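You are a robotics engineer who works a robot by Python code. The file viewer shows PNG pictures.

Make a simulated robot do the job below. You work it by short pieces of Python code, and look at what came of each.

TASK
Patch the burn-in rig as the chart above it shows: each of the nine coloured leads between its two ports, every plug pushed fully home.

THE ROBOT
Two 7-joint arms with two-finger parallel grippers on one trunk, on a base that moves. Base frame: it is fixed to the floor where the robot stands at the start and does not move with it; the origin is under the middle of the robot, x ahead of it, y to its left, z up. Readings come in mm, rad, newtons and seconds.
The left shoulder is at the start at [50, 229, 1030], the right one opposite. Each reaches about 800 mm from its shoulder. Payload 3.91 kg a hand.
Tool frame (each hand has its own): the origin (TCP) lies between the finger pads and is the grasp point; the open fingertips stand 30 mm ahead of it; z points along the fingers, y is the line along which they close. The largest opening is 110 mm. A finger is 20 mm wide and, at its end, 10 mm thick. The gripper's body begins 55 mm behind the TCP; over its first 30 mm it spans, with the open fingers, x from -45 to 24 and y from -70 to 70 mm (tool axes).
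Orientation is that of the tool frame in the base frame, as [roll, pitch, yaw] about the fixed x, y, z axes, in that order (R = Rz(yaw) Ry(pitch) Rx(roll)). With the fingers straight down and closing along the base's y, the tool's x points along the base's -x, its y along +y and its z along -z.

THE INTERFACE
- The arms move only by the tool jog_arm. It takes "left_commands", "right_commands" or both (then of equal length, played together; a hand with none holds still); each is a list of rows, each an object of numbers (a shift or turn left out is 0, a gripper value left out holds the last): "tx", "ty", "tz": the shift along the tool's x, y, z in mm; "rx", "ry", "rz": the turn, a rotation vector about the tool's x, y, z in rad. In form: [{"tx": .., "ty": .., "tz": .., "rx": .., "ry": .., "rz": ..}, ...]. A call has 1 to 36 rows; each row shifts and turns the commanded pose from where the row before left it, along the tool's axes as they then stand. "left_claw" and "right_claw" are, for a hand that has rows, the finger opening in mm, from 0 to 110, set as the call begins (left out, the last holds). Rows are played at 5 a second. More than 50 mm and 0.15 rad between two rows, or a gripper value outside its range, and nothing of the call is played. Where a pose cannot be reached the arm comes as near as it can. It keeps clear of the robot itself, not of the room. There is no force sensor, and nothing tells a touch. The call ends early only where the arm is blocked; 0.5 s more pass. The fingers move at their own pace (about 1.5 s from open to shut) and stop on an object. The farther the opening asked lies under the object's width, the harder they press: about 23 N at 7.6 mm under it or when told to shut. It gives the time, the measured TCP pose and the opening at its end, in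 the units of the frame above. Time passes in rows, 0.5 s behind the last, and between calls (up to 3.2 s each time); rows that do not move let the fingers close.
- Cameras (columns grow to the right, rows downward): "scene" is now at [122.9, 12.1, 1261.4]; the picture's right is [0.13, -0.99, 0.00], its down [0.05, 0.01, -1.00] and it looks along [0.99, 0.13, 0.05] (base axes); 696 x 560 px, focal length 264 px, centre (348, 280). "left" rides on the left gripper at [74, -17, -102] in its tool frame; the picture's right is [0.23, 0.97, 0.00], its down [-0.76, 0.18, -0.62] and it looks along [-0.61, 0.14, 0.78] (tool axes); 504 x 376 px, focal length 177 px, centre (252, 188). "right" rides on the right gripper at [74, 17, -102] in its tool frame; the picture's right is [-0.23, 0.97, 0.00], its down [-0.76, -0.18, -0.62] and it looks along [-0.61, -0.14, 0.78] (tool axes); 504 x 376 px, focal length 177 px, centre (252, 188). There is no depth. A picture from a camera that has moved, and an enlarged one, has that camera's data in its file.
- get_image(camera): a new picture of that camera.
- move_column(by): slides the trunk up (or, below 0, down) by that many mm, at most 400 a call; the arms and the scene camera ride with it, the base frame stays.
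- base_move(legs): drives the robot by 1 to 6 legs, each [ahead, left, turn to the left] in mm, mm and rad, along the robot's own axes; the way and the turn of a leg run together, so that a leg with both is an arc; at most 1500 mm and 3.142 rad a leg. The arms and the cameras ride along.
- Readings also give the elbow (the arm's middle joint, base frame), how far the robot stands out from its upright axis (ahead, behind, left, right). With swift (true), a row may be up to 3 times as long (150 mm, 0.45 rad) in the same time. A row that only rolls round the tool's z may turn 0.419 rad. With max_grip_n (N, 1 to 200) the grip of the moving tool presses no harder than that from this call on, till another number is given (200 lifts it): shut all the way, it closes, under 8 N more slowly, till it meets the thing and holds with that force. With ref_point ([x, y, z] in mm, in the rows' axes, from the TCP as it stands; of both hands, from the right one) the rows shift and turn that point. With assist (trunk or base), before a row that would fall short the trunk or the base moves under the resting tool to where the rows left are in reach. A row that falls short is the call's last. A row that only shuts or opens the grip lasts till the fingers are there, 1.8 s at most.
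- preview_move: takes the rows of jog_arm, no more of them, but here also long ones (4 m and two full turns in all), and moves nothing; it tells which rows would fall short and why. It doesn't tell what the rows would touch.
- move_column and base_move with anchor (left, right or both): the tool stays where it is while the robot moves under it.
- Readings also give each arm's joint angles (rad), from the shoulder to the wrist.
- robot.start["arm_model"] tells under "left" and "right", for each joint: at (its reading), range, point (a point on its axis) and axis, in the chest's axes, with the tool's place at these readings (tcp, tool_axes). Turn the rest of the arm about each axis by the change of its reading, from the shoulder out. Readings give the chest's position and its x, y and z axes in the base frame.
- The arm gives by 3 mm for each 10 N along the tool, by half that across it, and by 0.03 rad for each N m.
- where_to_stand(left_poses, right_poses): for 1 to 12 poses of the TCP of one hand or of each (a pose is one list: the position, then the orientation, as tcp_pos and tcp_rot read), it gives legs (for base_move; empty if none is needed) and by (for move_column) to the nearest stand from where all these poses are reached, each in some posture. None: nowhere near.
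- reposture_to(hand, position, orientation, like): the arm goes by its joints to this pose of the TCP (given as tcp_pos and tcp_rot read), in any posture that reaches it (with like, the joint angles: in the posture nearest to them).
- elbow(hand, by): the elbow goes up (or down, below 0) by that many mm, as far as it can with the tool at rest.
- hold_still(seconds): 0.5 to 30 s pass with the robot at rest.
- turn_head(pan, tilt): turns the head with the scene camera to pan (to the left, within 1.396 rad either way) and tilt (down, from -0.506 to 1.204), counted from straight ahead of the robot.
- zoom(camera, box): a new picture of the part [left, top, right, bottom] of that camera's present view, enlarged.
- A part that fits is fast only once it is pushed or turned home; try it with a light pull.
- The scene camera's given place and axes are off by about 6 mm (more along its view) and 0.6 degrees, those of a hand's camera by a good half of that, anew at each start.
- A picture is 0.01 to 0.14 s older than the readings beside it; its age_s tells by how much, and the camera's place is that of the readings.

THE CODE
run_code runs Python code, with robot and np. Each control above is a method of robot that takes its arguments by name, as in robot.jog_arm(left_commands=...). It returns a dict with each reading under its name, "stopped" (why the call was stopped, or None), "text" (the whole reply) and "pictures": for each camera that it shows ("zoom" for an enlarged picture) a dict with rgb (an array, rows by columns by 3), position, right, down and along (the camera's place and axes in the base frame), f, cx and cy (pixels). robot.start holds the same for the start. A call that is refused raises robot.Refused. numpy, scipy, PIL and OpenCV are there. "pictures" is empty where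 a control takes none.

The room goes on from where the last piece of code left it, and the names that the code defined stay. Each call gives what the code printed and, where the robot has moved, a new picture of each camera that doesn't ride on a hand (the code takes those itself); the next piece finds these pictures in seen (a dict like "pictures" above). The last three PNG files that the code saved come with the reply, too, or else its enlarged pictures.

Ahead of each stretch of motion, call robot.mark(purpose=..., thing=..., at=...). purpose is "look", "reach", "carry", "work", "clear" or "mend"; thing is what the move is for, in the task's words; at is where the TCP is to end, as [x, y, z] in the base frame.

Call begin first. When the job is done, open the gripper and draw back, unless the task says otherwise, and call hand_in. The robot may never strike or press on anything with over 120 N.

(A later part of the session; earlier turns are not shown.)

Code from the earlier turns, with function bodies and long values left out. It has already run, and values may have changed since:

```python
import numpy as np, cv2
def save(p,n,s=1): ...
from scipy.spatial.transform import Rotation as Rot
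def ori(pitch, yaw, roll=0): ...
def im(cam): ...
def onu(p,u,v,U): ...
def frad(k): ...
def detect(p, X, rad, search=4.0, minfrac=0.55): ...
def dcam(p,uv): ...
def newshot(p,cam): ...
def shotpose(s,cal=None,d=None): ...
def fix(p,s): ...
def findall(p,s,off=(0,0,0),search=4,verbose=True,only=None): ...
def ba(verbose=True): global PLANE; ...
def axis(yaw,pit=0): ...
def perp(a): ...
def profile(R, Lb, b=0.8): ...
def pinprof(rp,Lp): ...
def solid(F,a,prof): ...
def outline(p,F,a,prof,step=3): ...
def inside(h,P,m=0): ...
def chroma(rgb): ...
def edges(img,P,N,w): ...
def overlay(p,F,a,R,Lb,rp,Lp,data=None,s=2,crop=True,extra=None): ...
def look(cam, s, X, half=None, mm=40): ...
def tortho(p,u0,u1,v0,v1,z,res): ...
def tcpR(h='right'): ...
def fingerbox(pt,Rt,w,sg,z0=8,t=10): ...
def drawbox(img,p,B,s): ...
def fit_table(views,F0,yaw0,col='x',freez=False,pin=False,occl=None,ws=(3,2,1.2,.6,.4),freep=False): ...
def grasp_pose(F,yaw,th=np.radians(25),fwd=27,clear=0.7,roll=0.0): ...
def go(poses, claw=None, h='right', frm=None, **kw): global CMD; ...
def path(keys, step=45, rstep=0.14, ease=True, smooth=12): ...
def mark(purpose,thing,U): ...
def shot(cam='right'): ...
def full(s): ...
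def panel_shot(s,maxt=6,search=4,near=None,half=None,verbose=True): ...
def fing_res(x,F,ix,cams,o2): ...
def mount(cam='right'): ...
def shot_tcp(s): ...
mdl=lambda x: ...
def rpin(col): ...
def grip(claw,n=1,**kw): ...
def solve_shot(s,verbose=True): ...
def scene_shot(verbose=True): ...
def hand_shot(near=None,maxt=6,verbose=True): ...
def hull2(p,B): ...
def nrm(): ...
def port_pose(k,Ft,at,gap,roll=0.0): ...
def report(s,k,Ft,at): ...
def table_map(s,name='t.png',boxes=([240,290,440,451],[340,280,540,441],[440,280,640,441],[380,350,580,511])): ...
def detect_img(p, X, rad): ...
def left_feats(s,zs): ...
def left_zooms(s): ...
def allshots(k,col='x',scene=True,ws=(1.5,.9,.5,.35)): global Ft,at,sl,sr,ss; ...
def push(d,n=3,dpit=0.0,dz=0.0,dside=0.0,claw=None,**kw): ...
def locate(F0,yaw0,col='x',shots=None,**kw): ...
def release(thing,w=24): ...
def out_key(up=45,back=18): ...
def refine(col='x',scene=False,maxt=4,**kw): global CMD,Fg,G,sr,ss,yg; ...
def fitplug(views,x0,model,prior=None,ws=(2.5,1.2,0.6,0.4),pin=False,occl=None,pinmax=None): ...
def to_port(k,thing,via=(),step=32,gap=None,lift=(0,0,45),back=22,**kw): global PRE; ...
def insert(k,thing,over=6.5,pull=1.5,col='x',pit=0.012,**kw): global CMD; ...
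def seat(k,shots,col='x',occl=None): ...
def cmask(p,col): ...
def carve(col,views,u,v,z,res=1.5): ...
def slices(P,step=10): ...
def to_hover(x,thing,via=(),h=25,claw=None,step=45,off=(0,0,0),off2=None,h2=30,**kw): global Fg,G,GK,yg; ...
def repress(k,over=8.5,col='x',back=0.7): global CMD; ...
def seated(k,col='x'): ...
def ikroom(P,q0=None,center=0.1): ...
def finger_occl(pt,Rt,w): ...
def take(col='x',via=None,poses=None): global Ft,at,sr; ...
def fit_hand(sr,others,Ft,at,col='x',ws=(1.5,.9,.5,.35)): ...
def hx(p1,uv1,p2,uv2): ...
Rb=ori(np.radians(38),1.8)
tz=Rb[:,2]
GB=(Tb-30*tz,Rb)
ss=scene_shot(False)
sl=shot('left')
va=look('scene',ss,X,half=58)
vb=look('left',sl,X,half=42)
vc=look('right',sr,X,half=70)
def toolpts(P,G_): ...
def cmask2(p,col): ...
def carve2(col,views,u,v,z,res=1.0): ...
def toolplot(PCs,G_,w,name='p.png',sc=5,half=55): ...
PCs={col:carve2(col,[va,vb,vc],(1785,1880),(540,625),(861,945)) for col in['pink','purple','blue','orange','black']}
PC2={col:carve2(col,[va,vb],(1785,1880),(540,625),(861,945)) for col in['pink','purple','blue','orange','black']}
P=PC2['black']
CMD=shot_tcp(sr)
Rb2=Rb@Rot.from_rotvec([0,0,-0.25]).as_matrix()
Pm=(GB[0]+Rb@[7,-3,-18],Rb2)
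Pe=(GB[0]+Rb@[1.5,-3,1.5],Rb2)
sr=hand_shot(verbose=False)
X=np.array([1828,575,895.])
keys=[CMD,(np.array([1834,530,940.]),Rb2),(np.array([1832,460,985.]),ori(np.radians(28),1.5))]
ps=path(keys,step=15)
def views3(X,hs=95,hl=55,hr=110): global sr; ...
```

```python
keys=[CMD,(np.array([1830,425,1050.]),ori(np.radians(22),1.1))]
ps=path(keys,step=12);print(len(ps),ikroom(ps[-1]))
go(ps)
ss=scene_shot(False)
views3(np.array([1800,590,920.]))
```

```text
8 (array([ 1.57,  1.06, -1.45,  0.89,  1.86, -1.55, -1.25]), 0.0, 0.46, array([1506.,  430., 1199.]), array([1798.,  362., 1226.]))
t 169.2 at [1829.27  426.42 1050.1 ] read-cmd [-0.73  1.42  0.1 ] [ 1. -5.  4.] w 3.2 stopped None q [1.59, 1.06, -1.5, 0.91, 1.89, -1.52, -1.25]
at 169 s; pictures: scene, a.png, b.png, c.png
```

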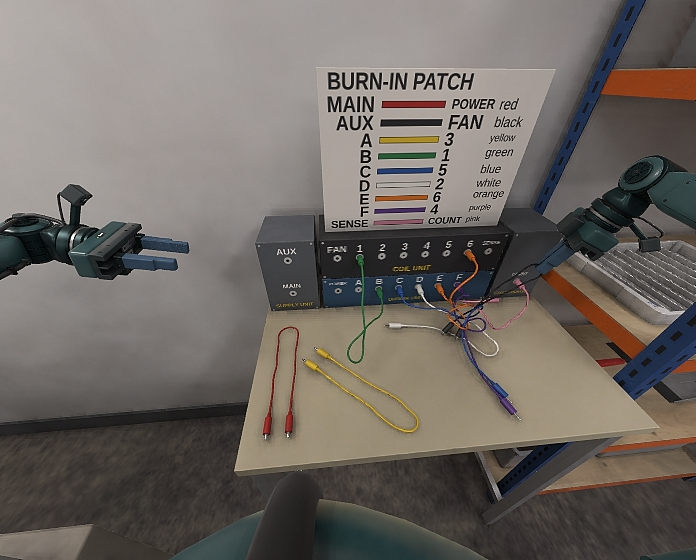

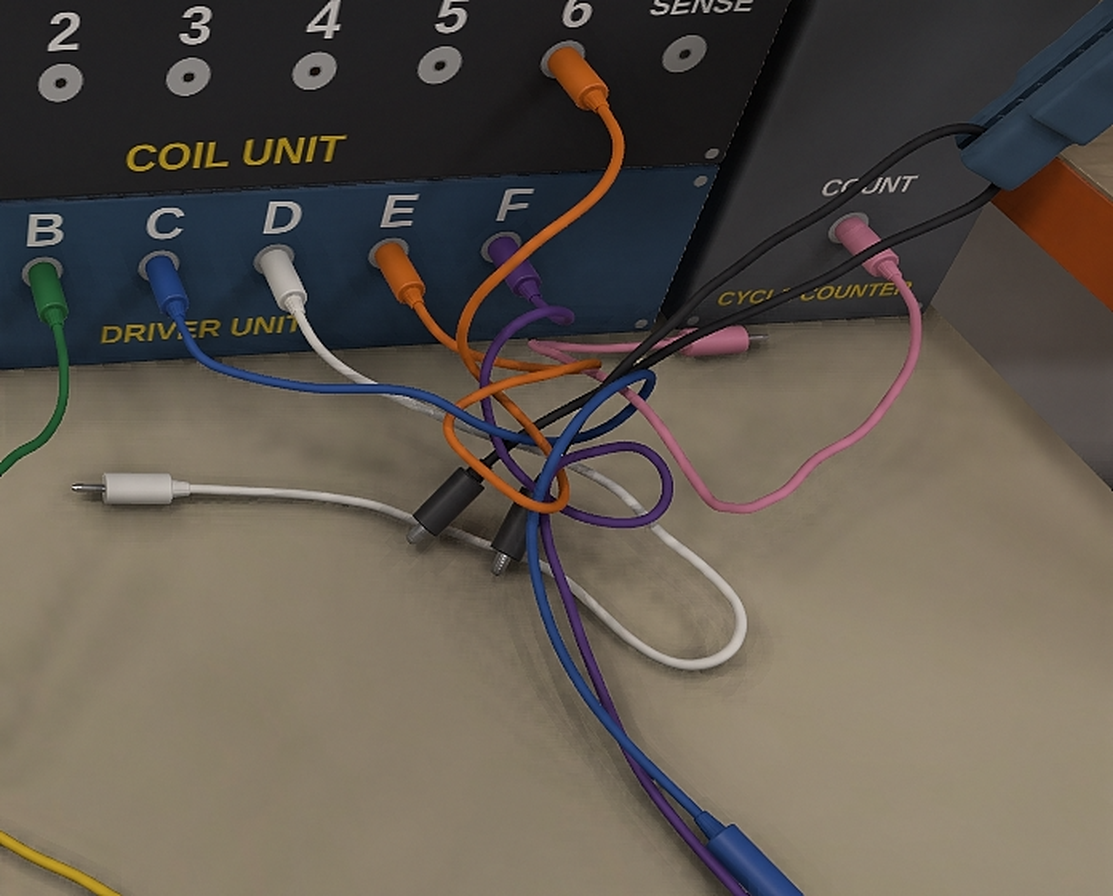

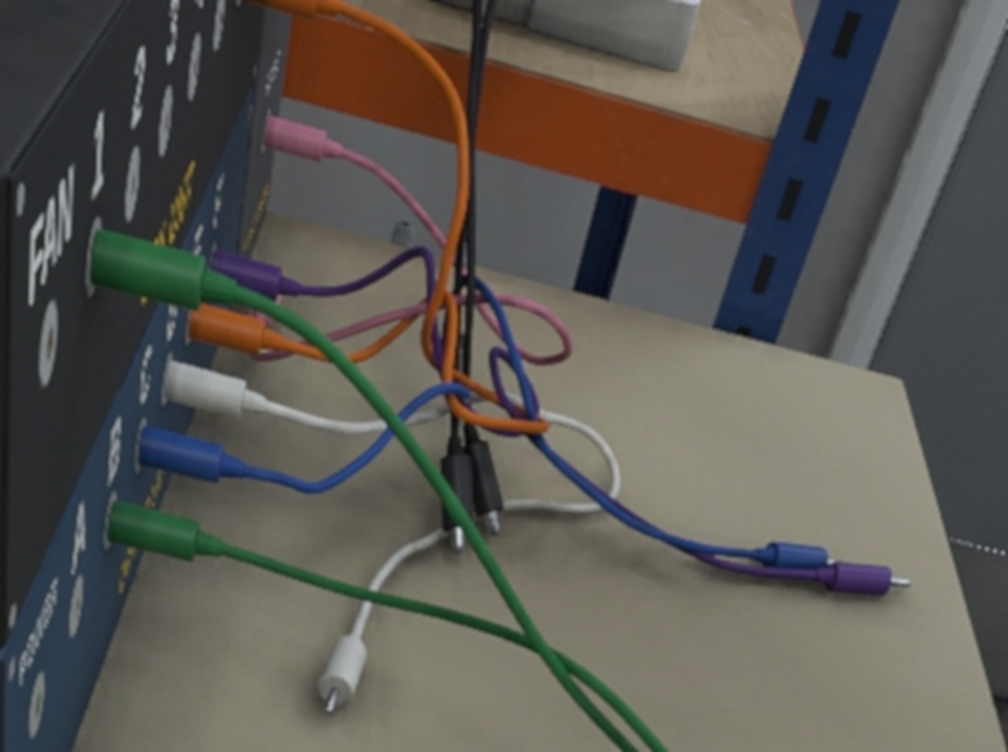

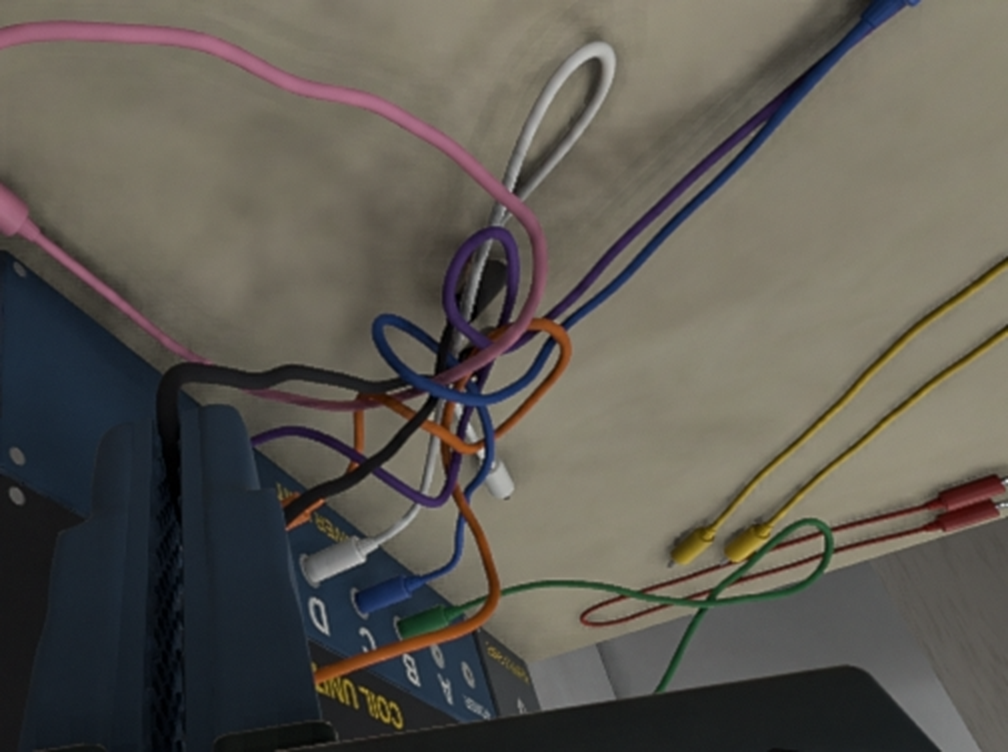

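```python
keys=[CMD,(np.array([1826,405,1115.]),ori(np.radians(20),0.75))]
ps=path(keys,step=11);print(len(ps),ikroom(ps[-1]))
go(ps)
ss=scene_shot(False)
views3(np.array([1815,570,950.]))
```

```text
8 (array([ 1.74,  1.1 , -1.49,  0.95,  1.77, -1.58, -0.87]), 0.0, 0.43, array([1492.,  424., 1227.]), array([1778.,  361., 1294.]))
t 171.1 at [1826.77  406.31 1114.9 ] read-cmd [ 0.77  1.31 -0.1 ] [ 0. -1. -4.] w 3.2 stopped None q [1.73, 1.1, -1.48, 0.97, 1.76, -1.57, -0.85]
at 171 s; pictures: scene, a.png, b.png, c.png
```

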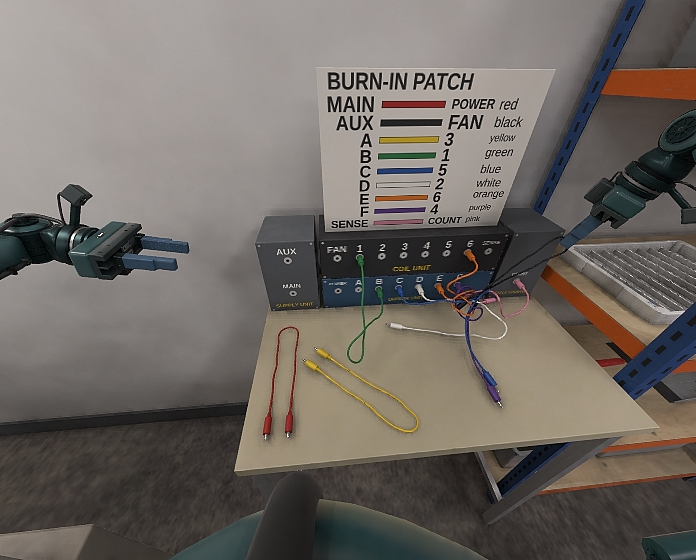

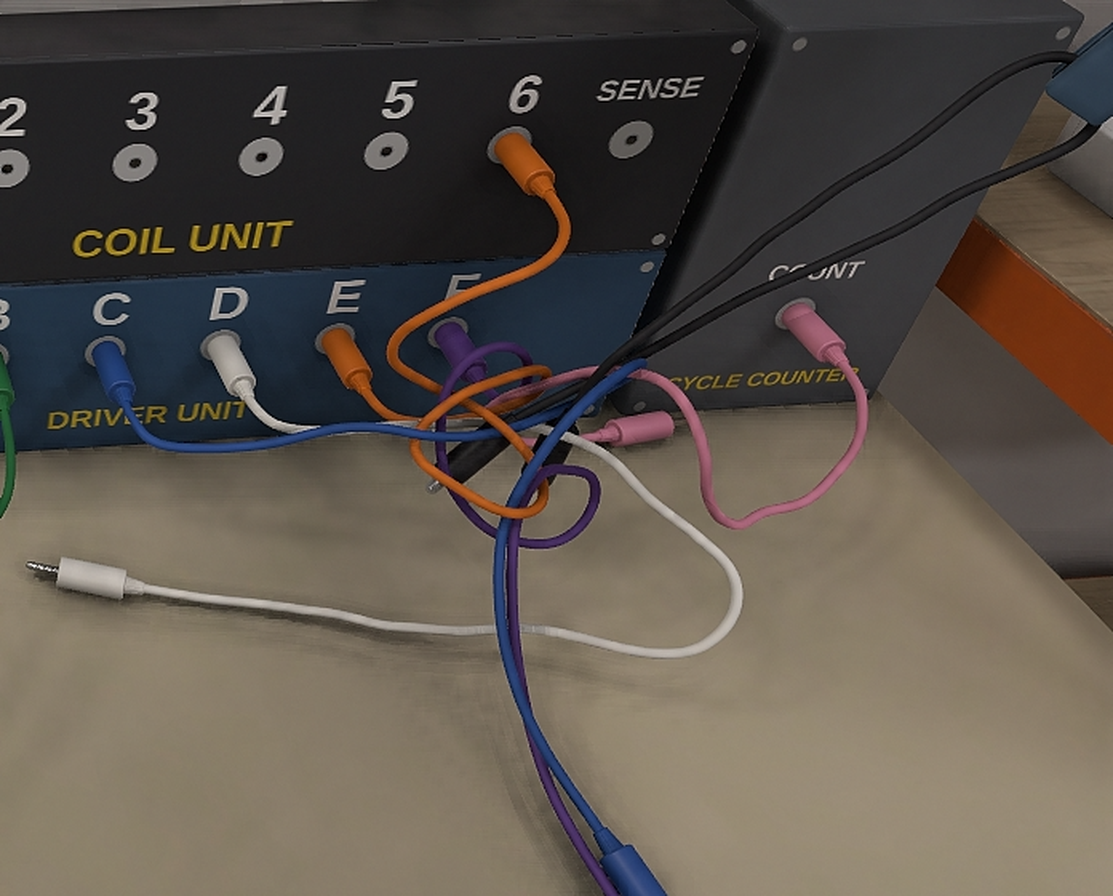

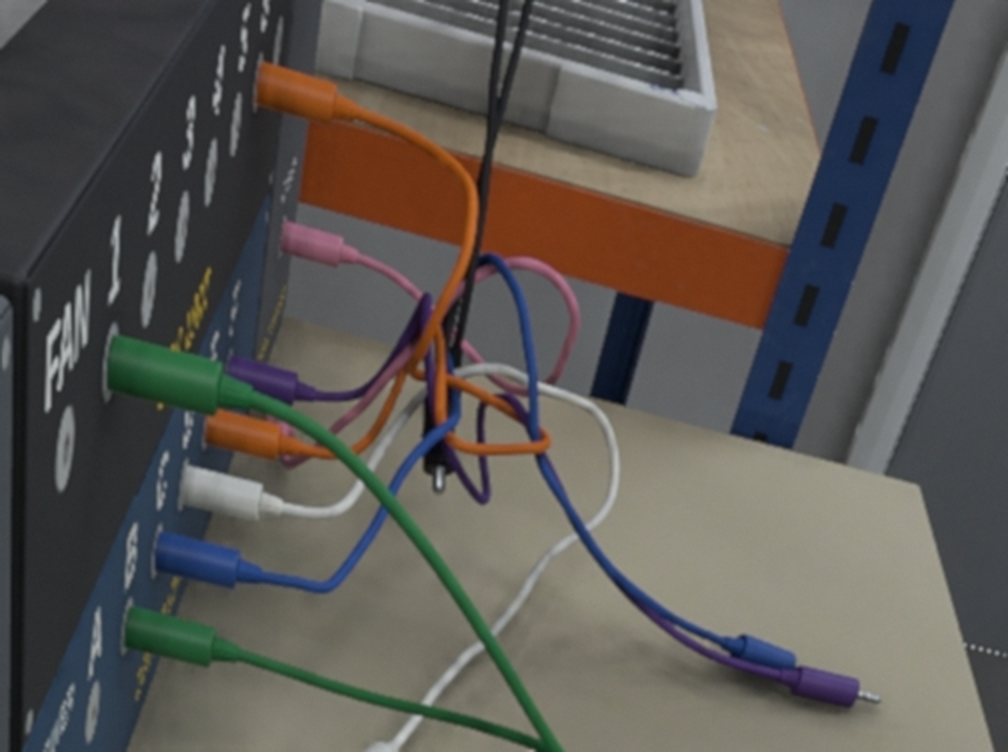

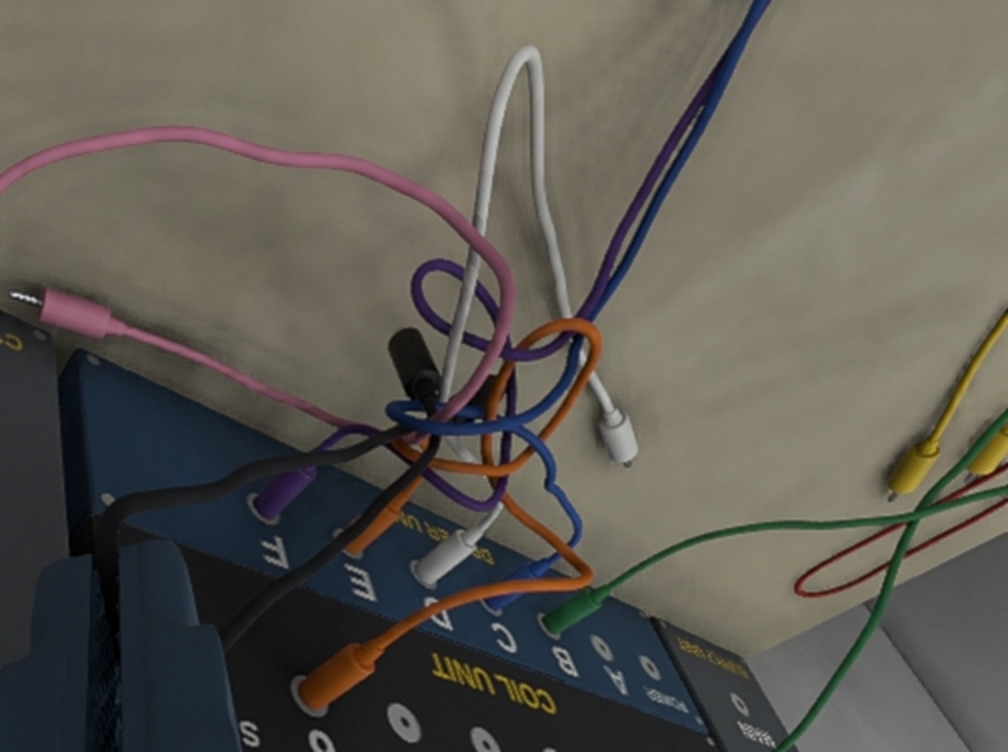

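```python
views3(np.array([1830,585,950.]),hs=58,hl=42,hr=42)
```

```text
at 171 s; pictures: a.png, b.png, c.png
```

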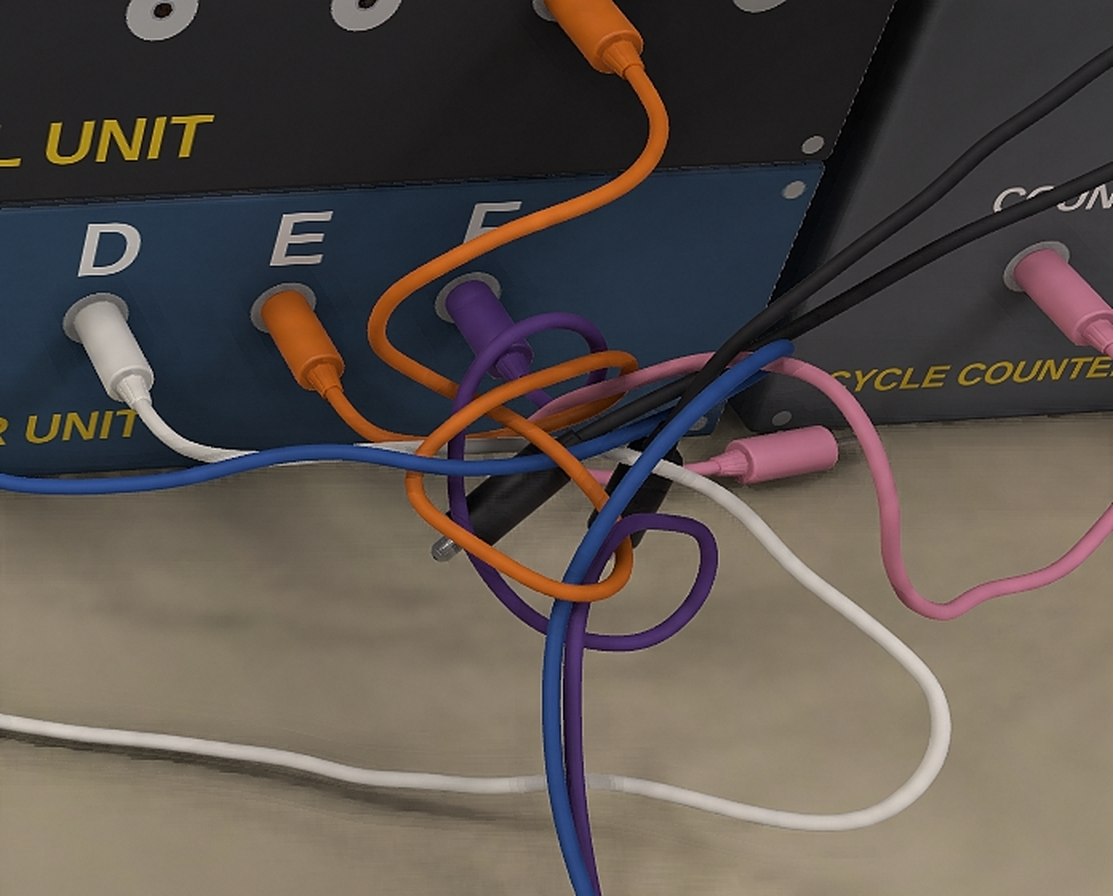

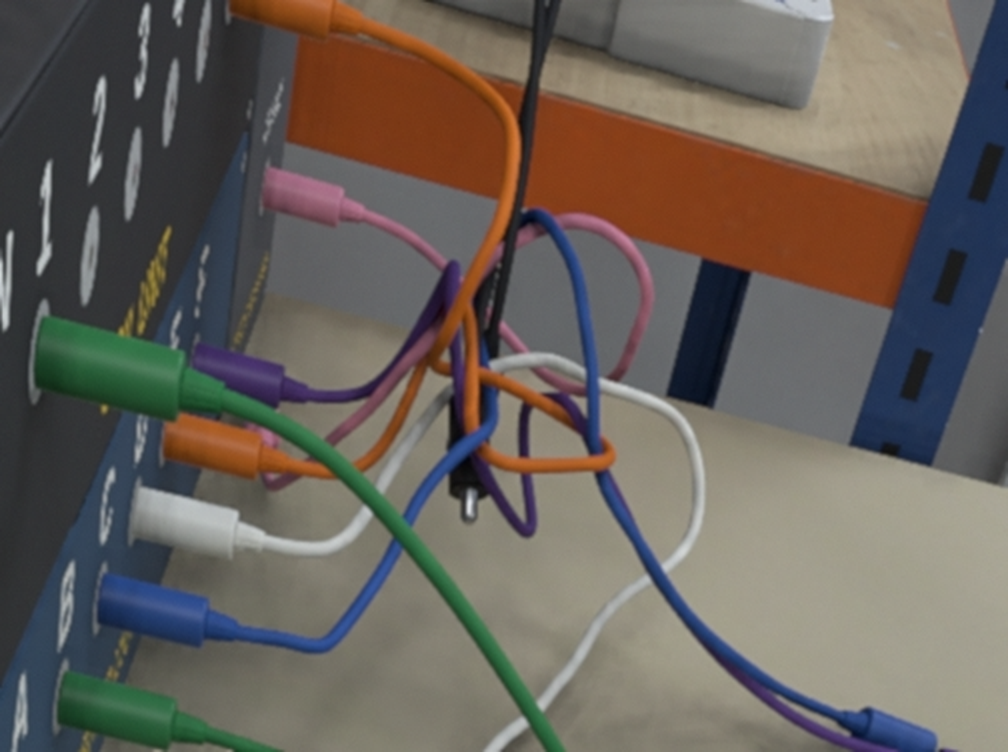

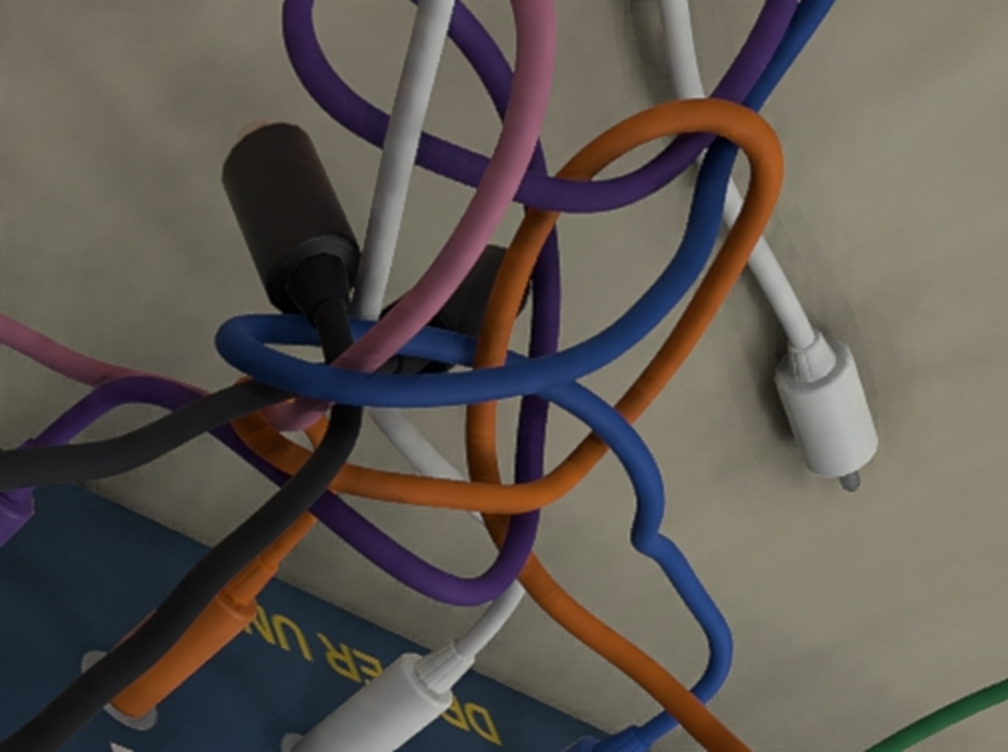

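```python
keys=[CMD,(np.array([1812,395,1168.]),ori(np.radians(18),0.45))]
ps=path(keys,step=11);print(len(ps),ikroom(ps[-1]))
go(ps)
ss=scene_shot(False)
views3(np.array([1825,550,980.]),hs=110,hl=60,hr=80)
```

```text
7 (array([ 1.88,  1.12, -1.51,  1.01,  1.67, -1.66, -0.52]), 0.0, 0.35, array([1481.,  420., 1246.]), array([1759.,  369., 1349.]))
t 173.2 at [1811.65  396.81 1168.1 ] read-cmd [-0.35  1.81  0.1 ] [ 2. -0. -2.] w 3.2 stopped None q [1.88, 1.12, -1.52, 1.03, 1.68, -1.65, -0.51]
at 173 s; pictures: scene, a.png, b.png, c.png
```

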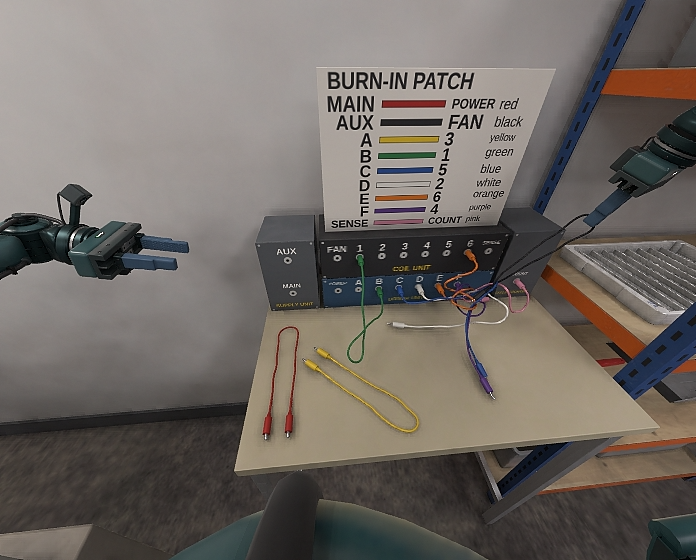

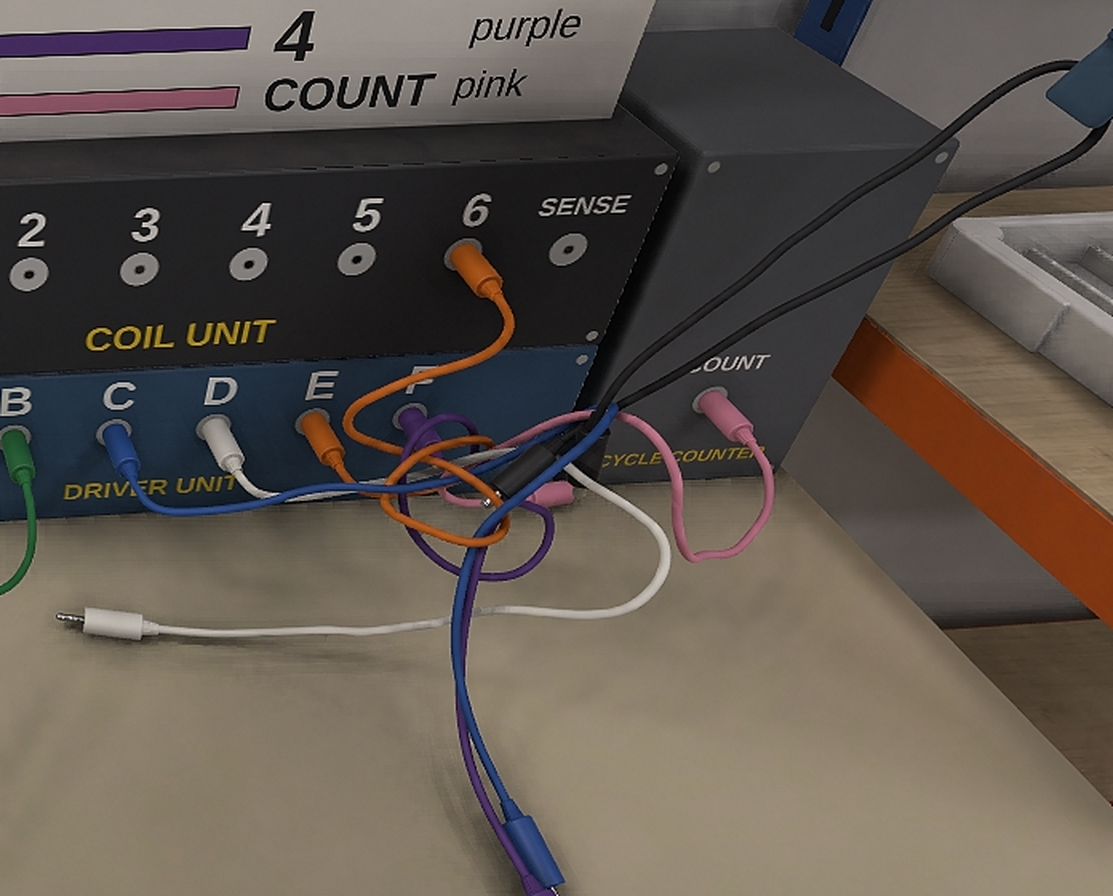

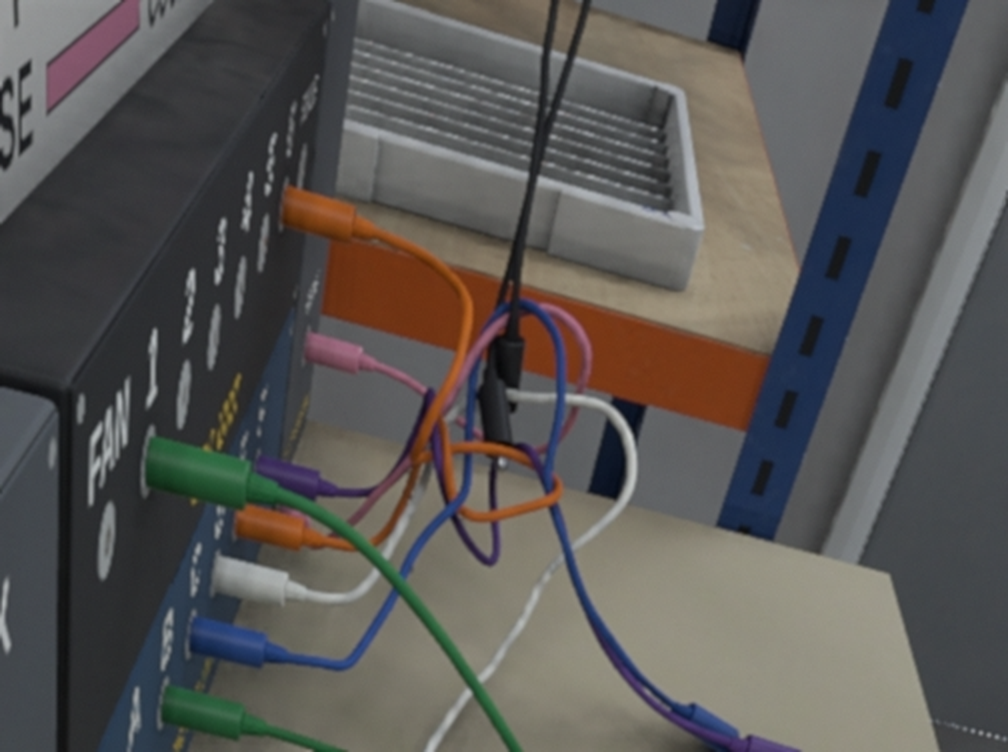

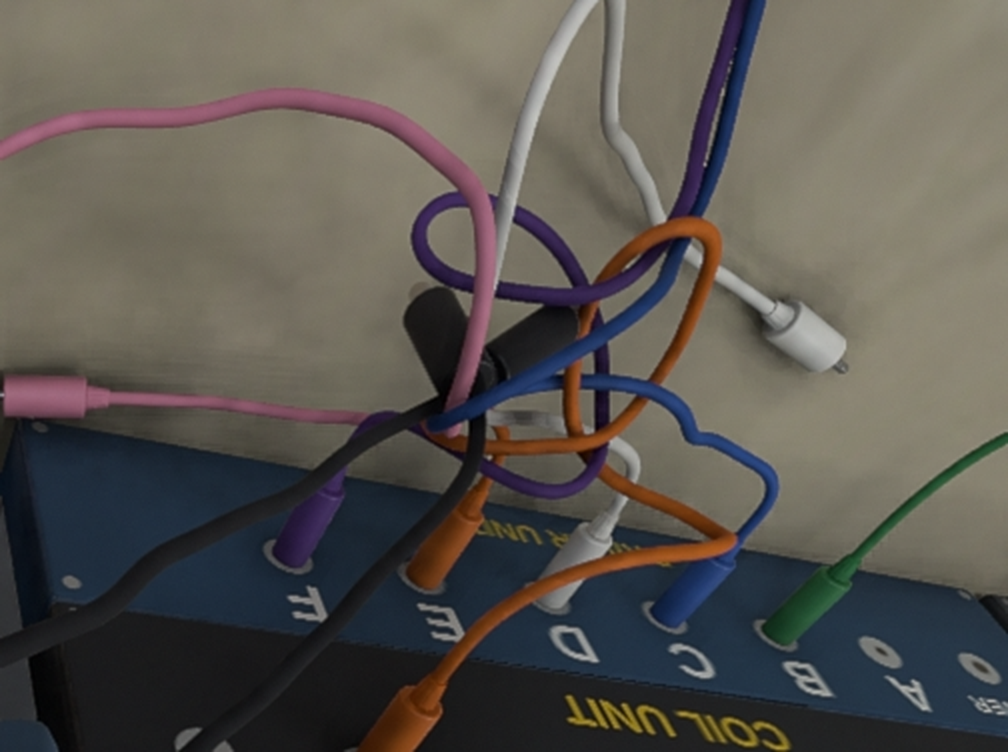

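```python
views3(np.array([1812,540,990.]),hs=58,hl=42,hr=42)
```

```text
at 173 s; pictures: a.png, b.png, c.png
```

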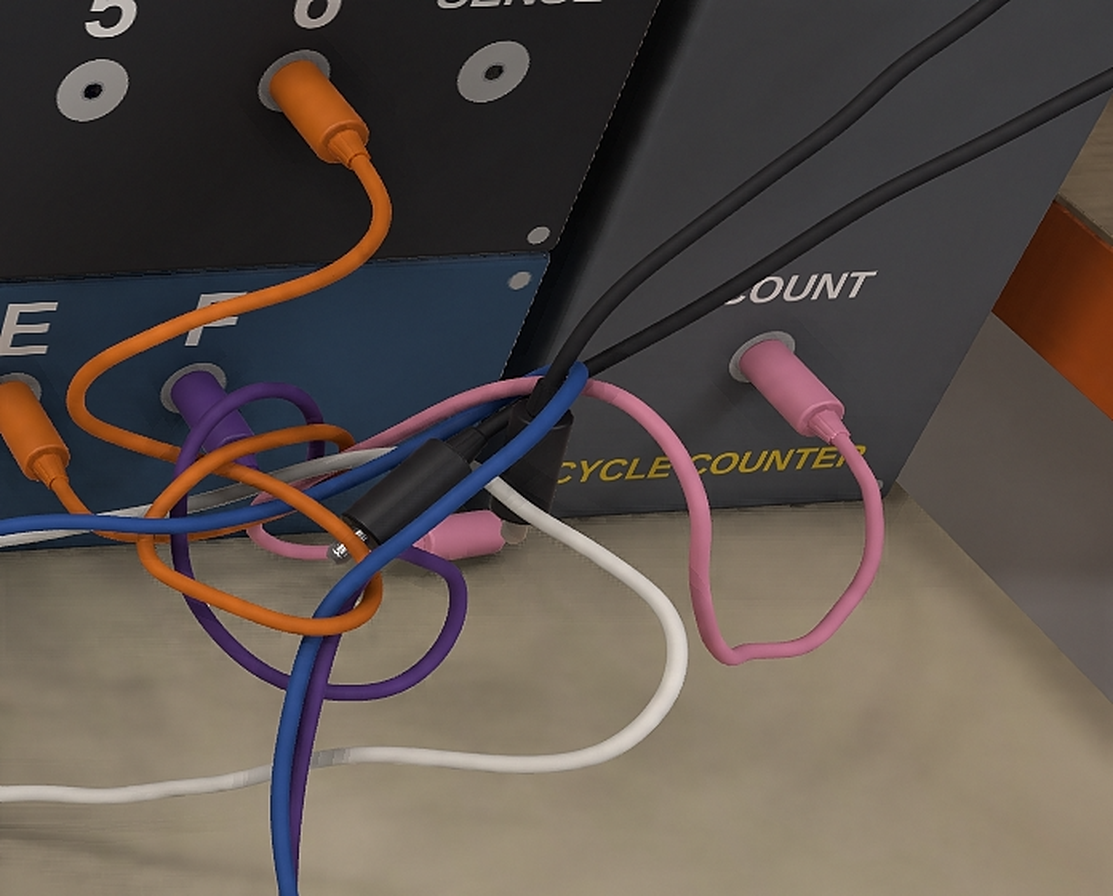

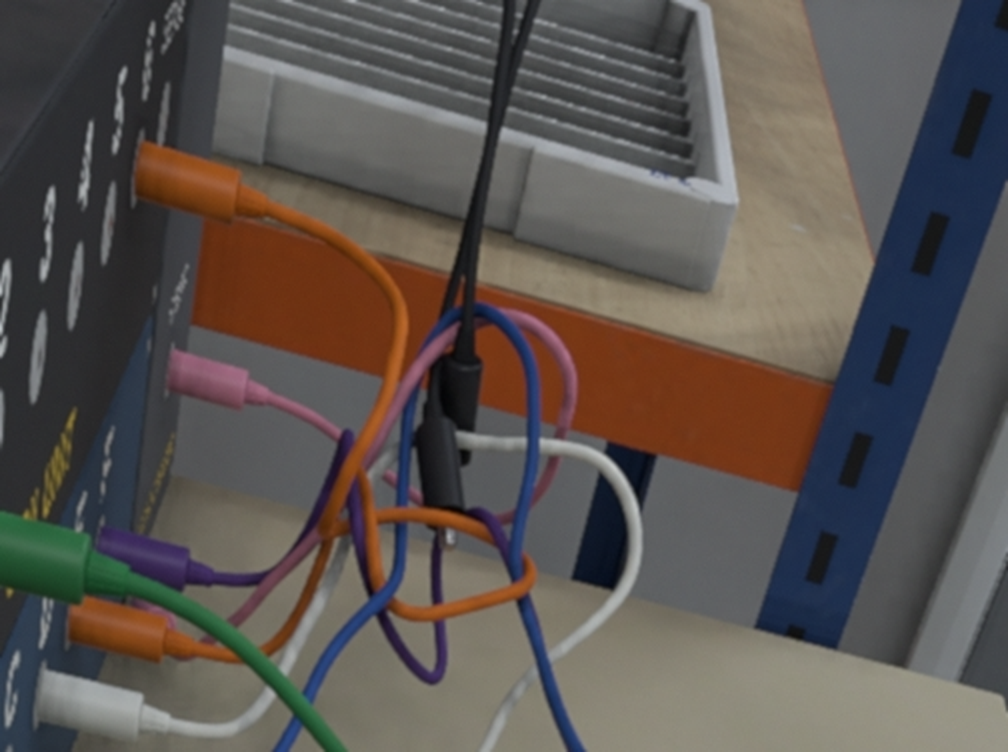

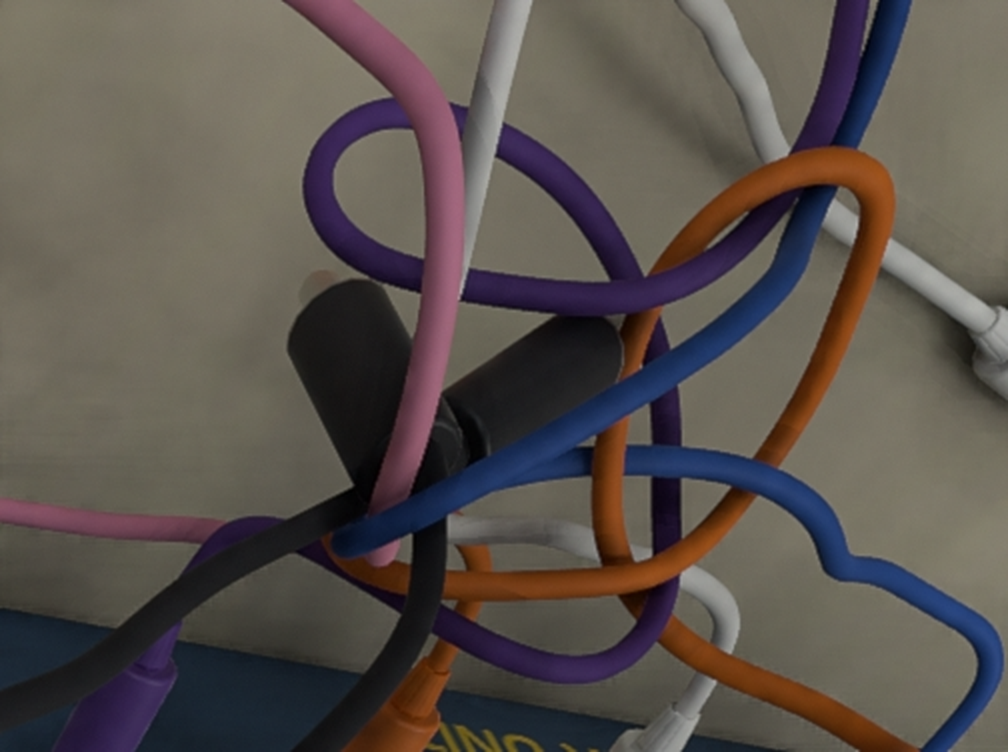

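```python
keys=[CMD,(np.array([1785,392,1220.]),ori(np.radians(22),0.2))]
ps=path(keys,step=11);print(len(ps),ikroom(ps[-1]))
go(ps)
ss=scene_shot(False)
views3(np.array([1800,520,1000.]),hs=130,hl=75,hr=80)
```

```text
7 (array([ 2.01,  1.21, -1.51,  1.18,  1.62, -1.69, -0.21]), 0.0, 0.32, array([1452.,  407., 1255.]), array([1715.,  378., 1396.]))
t 175.2 at [1783.85  392.8  1218.7 ] read-cmd [-1.15  0.8  -1.3 ] [-3. -3. -1.] w 3.2 stopped None q [1.98, 1.22, -1.47, 1.19, 1.6, -1.7, -0.2]
at 178 s; pictures: scene, a.png, b.png, c.png
```

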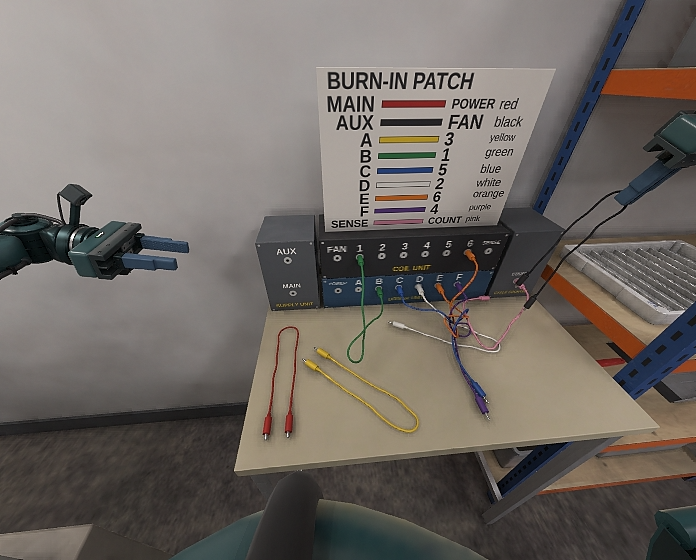

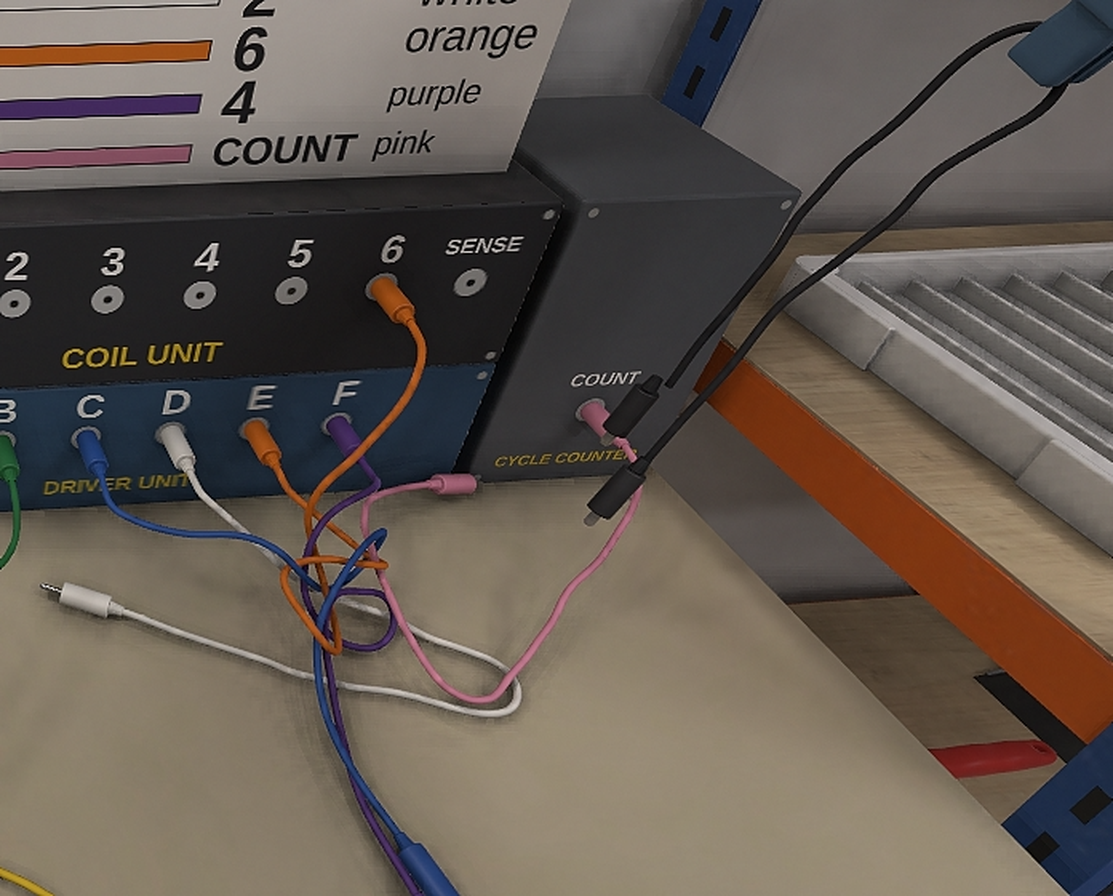

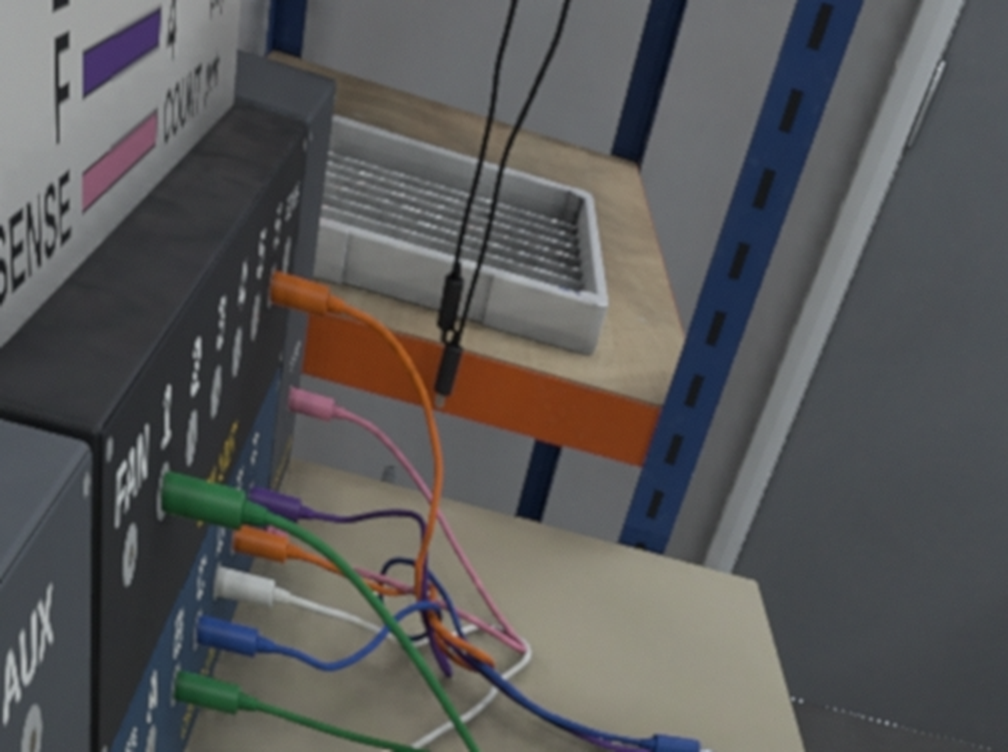

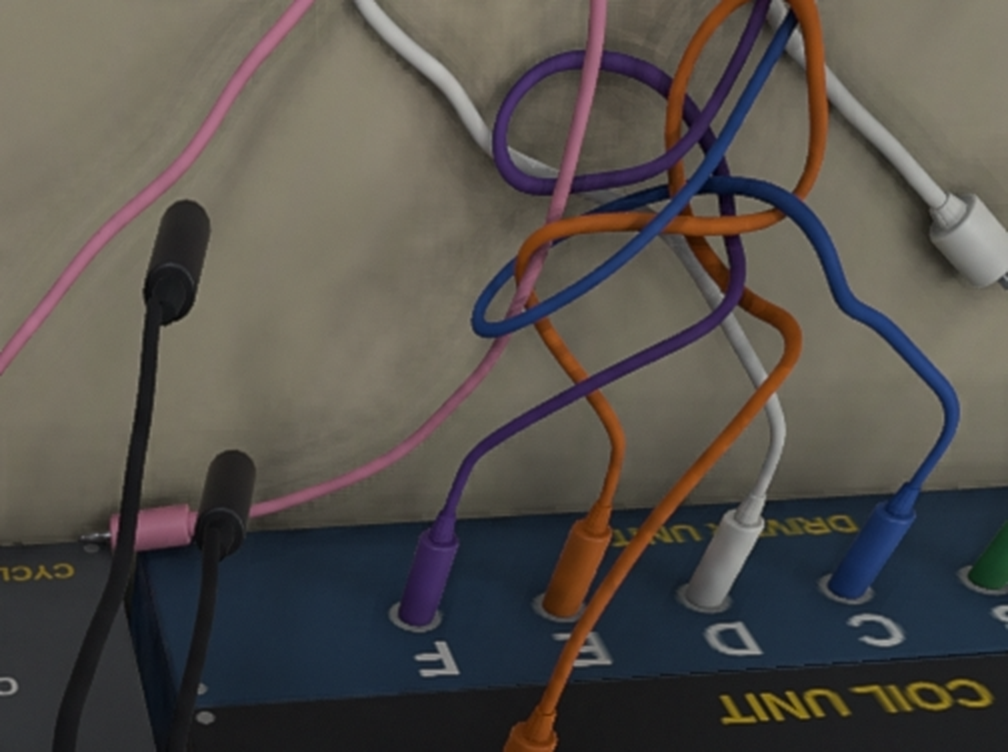

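```python
O=table_map(ss)
sr=shot('right');save(im('right'),'c.png',2)
```

```text
at 193 s; pictures: t.png, c.png
```

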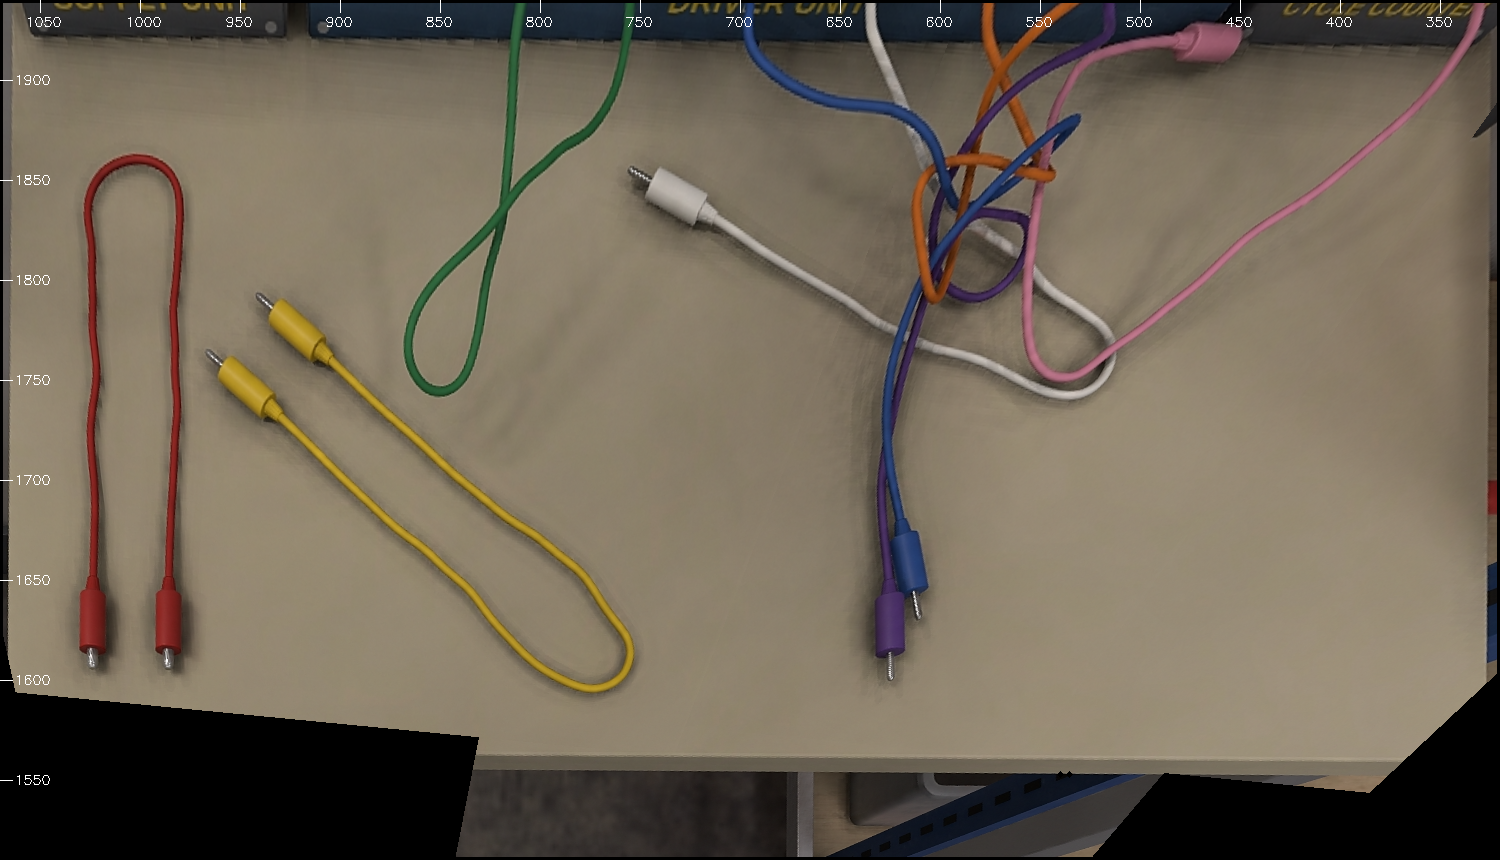

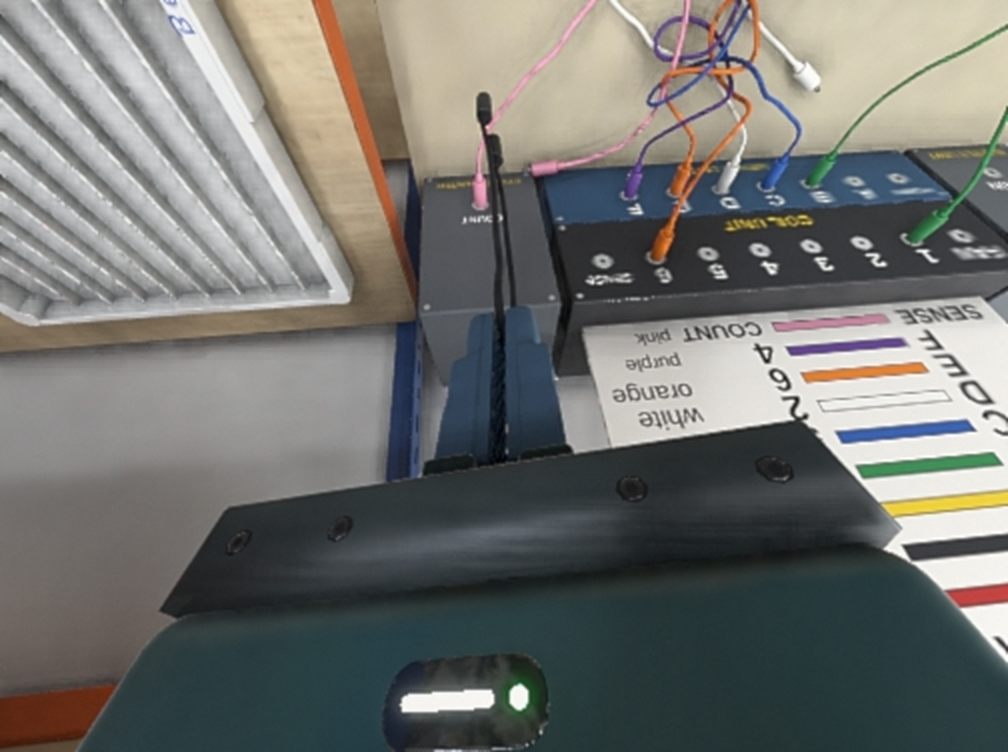

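```python
X=np.array([1795,400,960.])
sr=shot('right')
va=look('scene',ss,X,half=58);vb=look('left',sl,X,half=42);vc=look('right',sr,X,half=42)
save(va,'a.png',1.0);save(vb,'b.png',1.4);save(vc,'c.png',1.4)
```

```text
at 196 s; pictures: a.png, b.png, c.png
```

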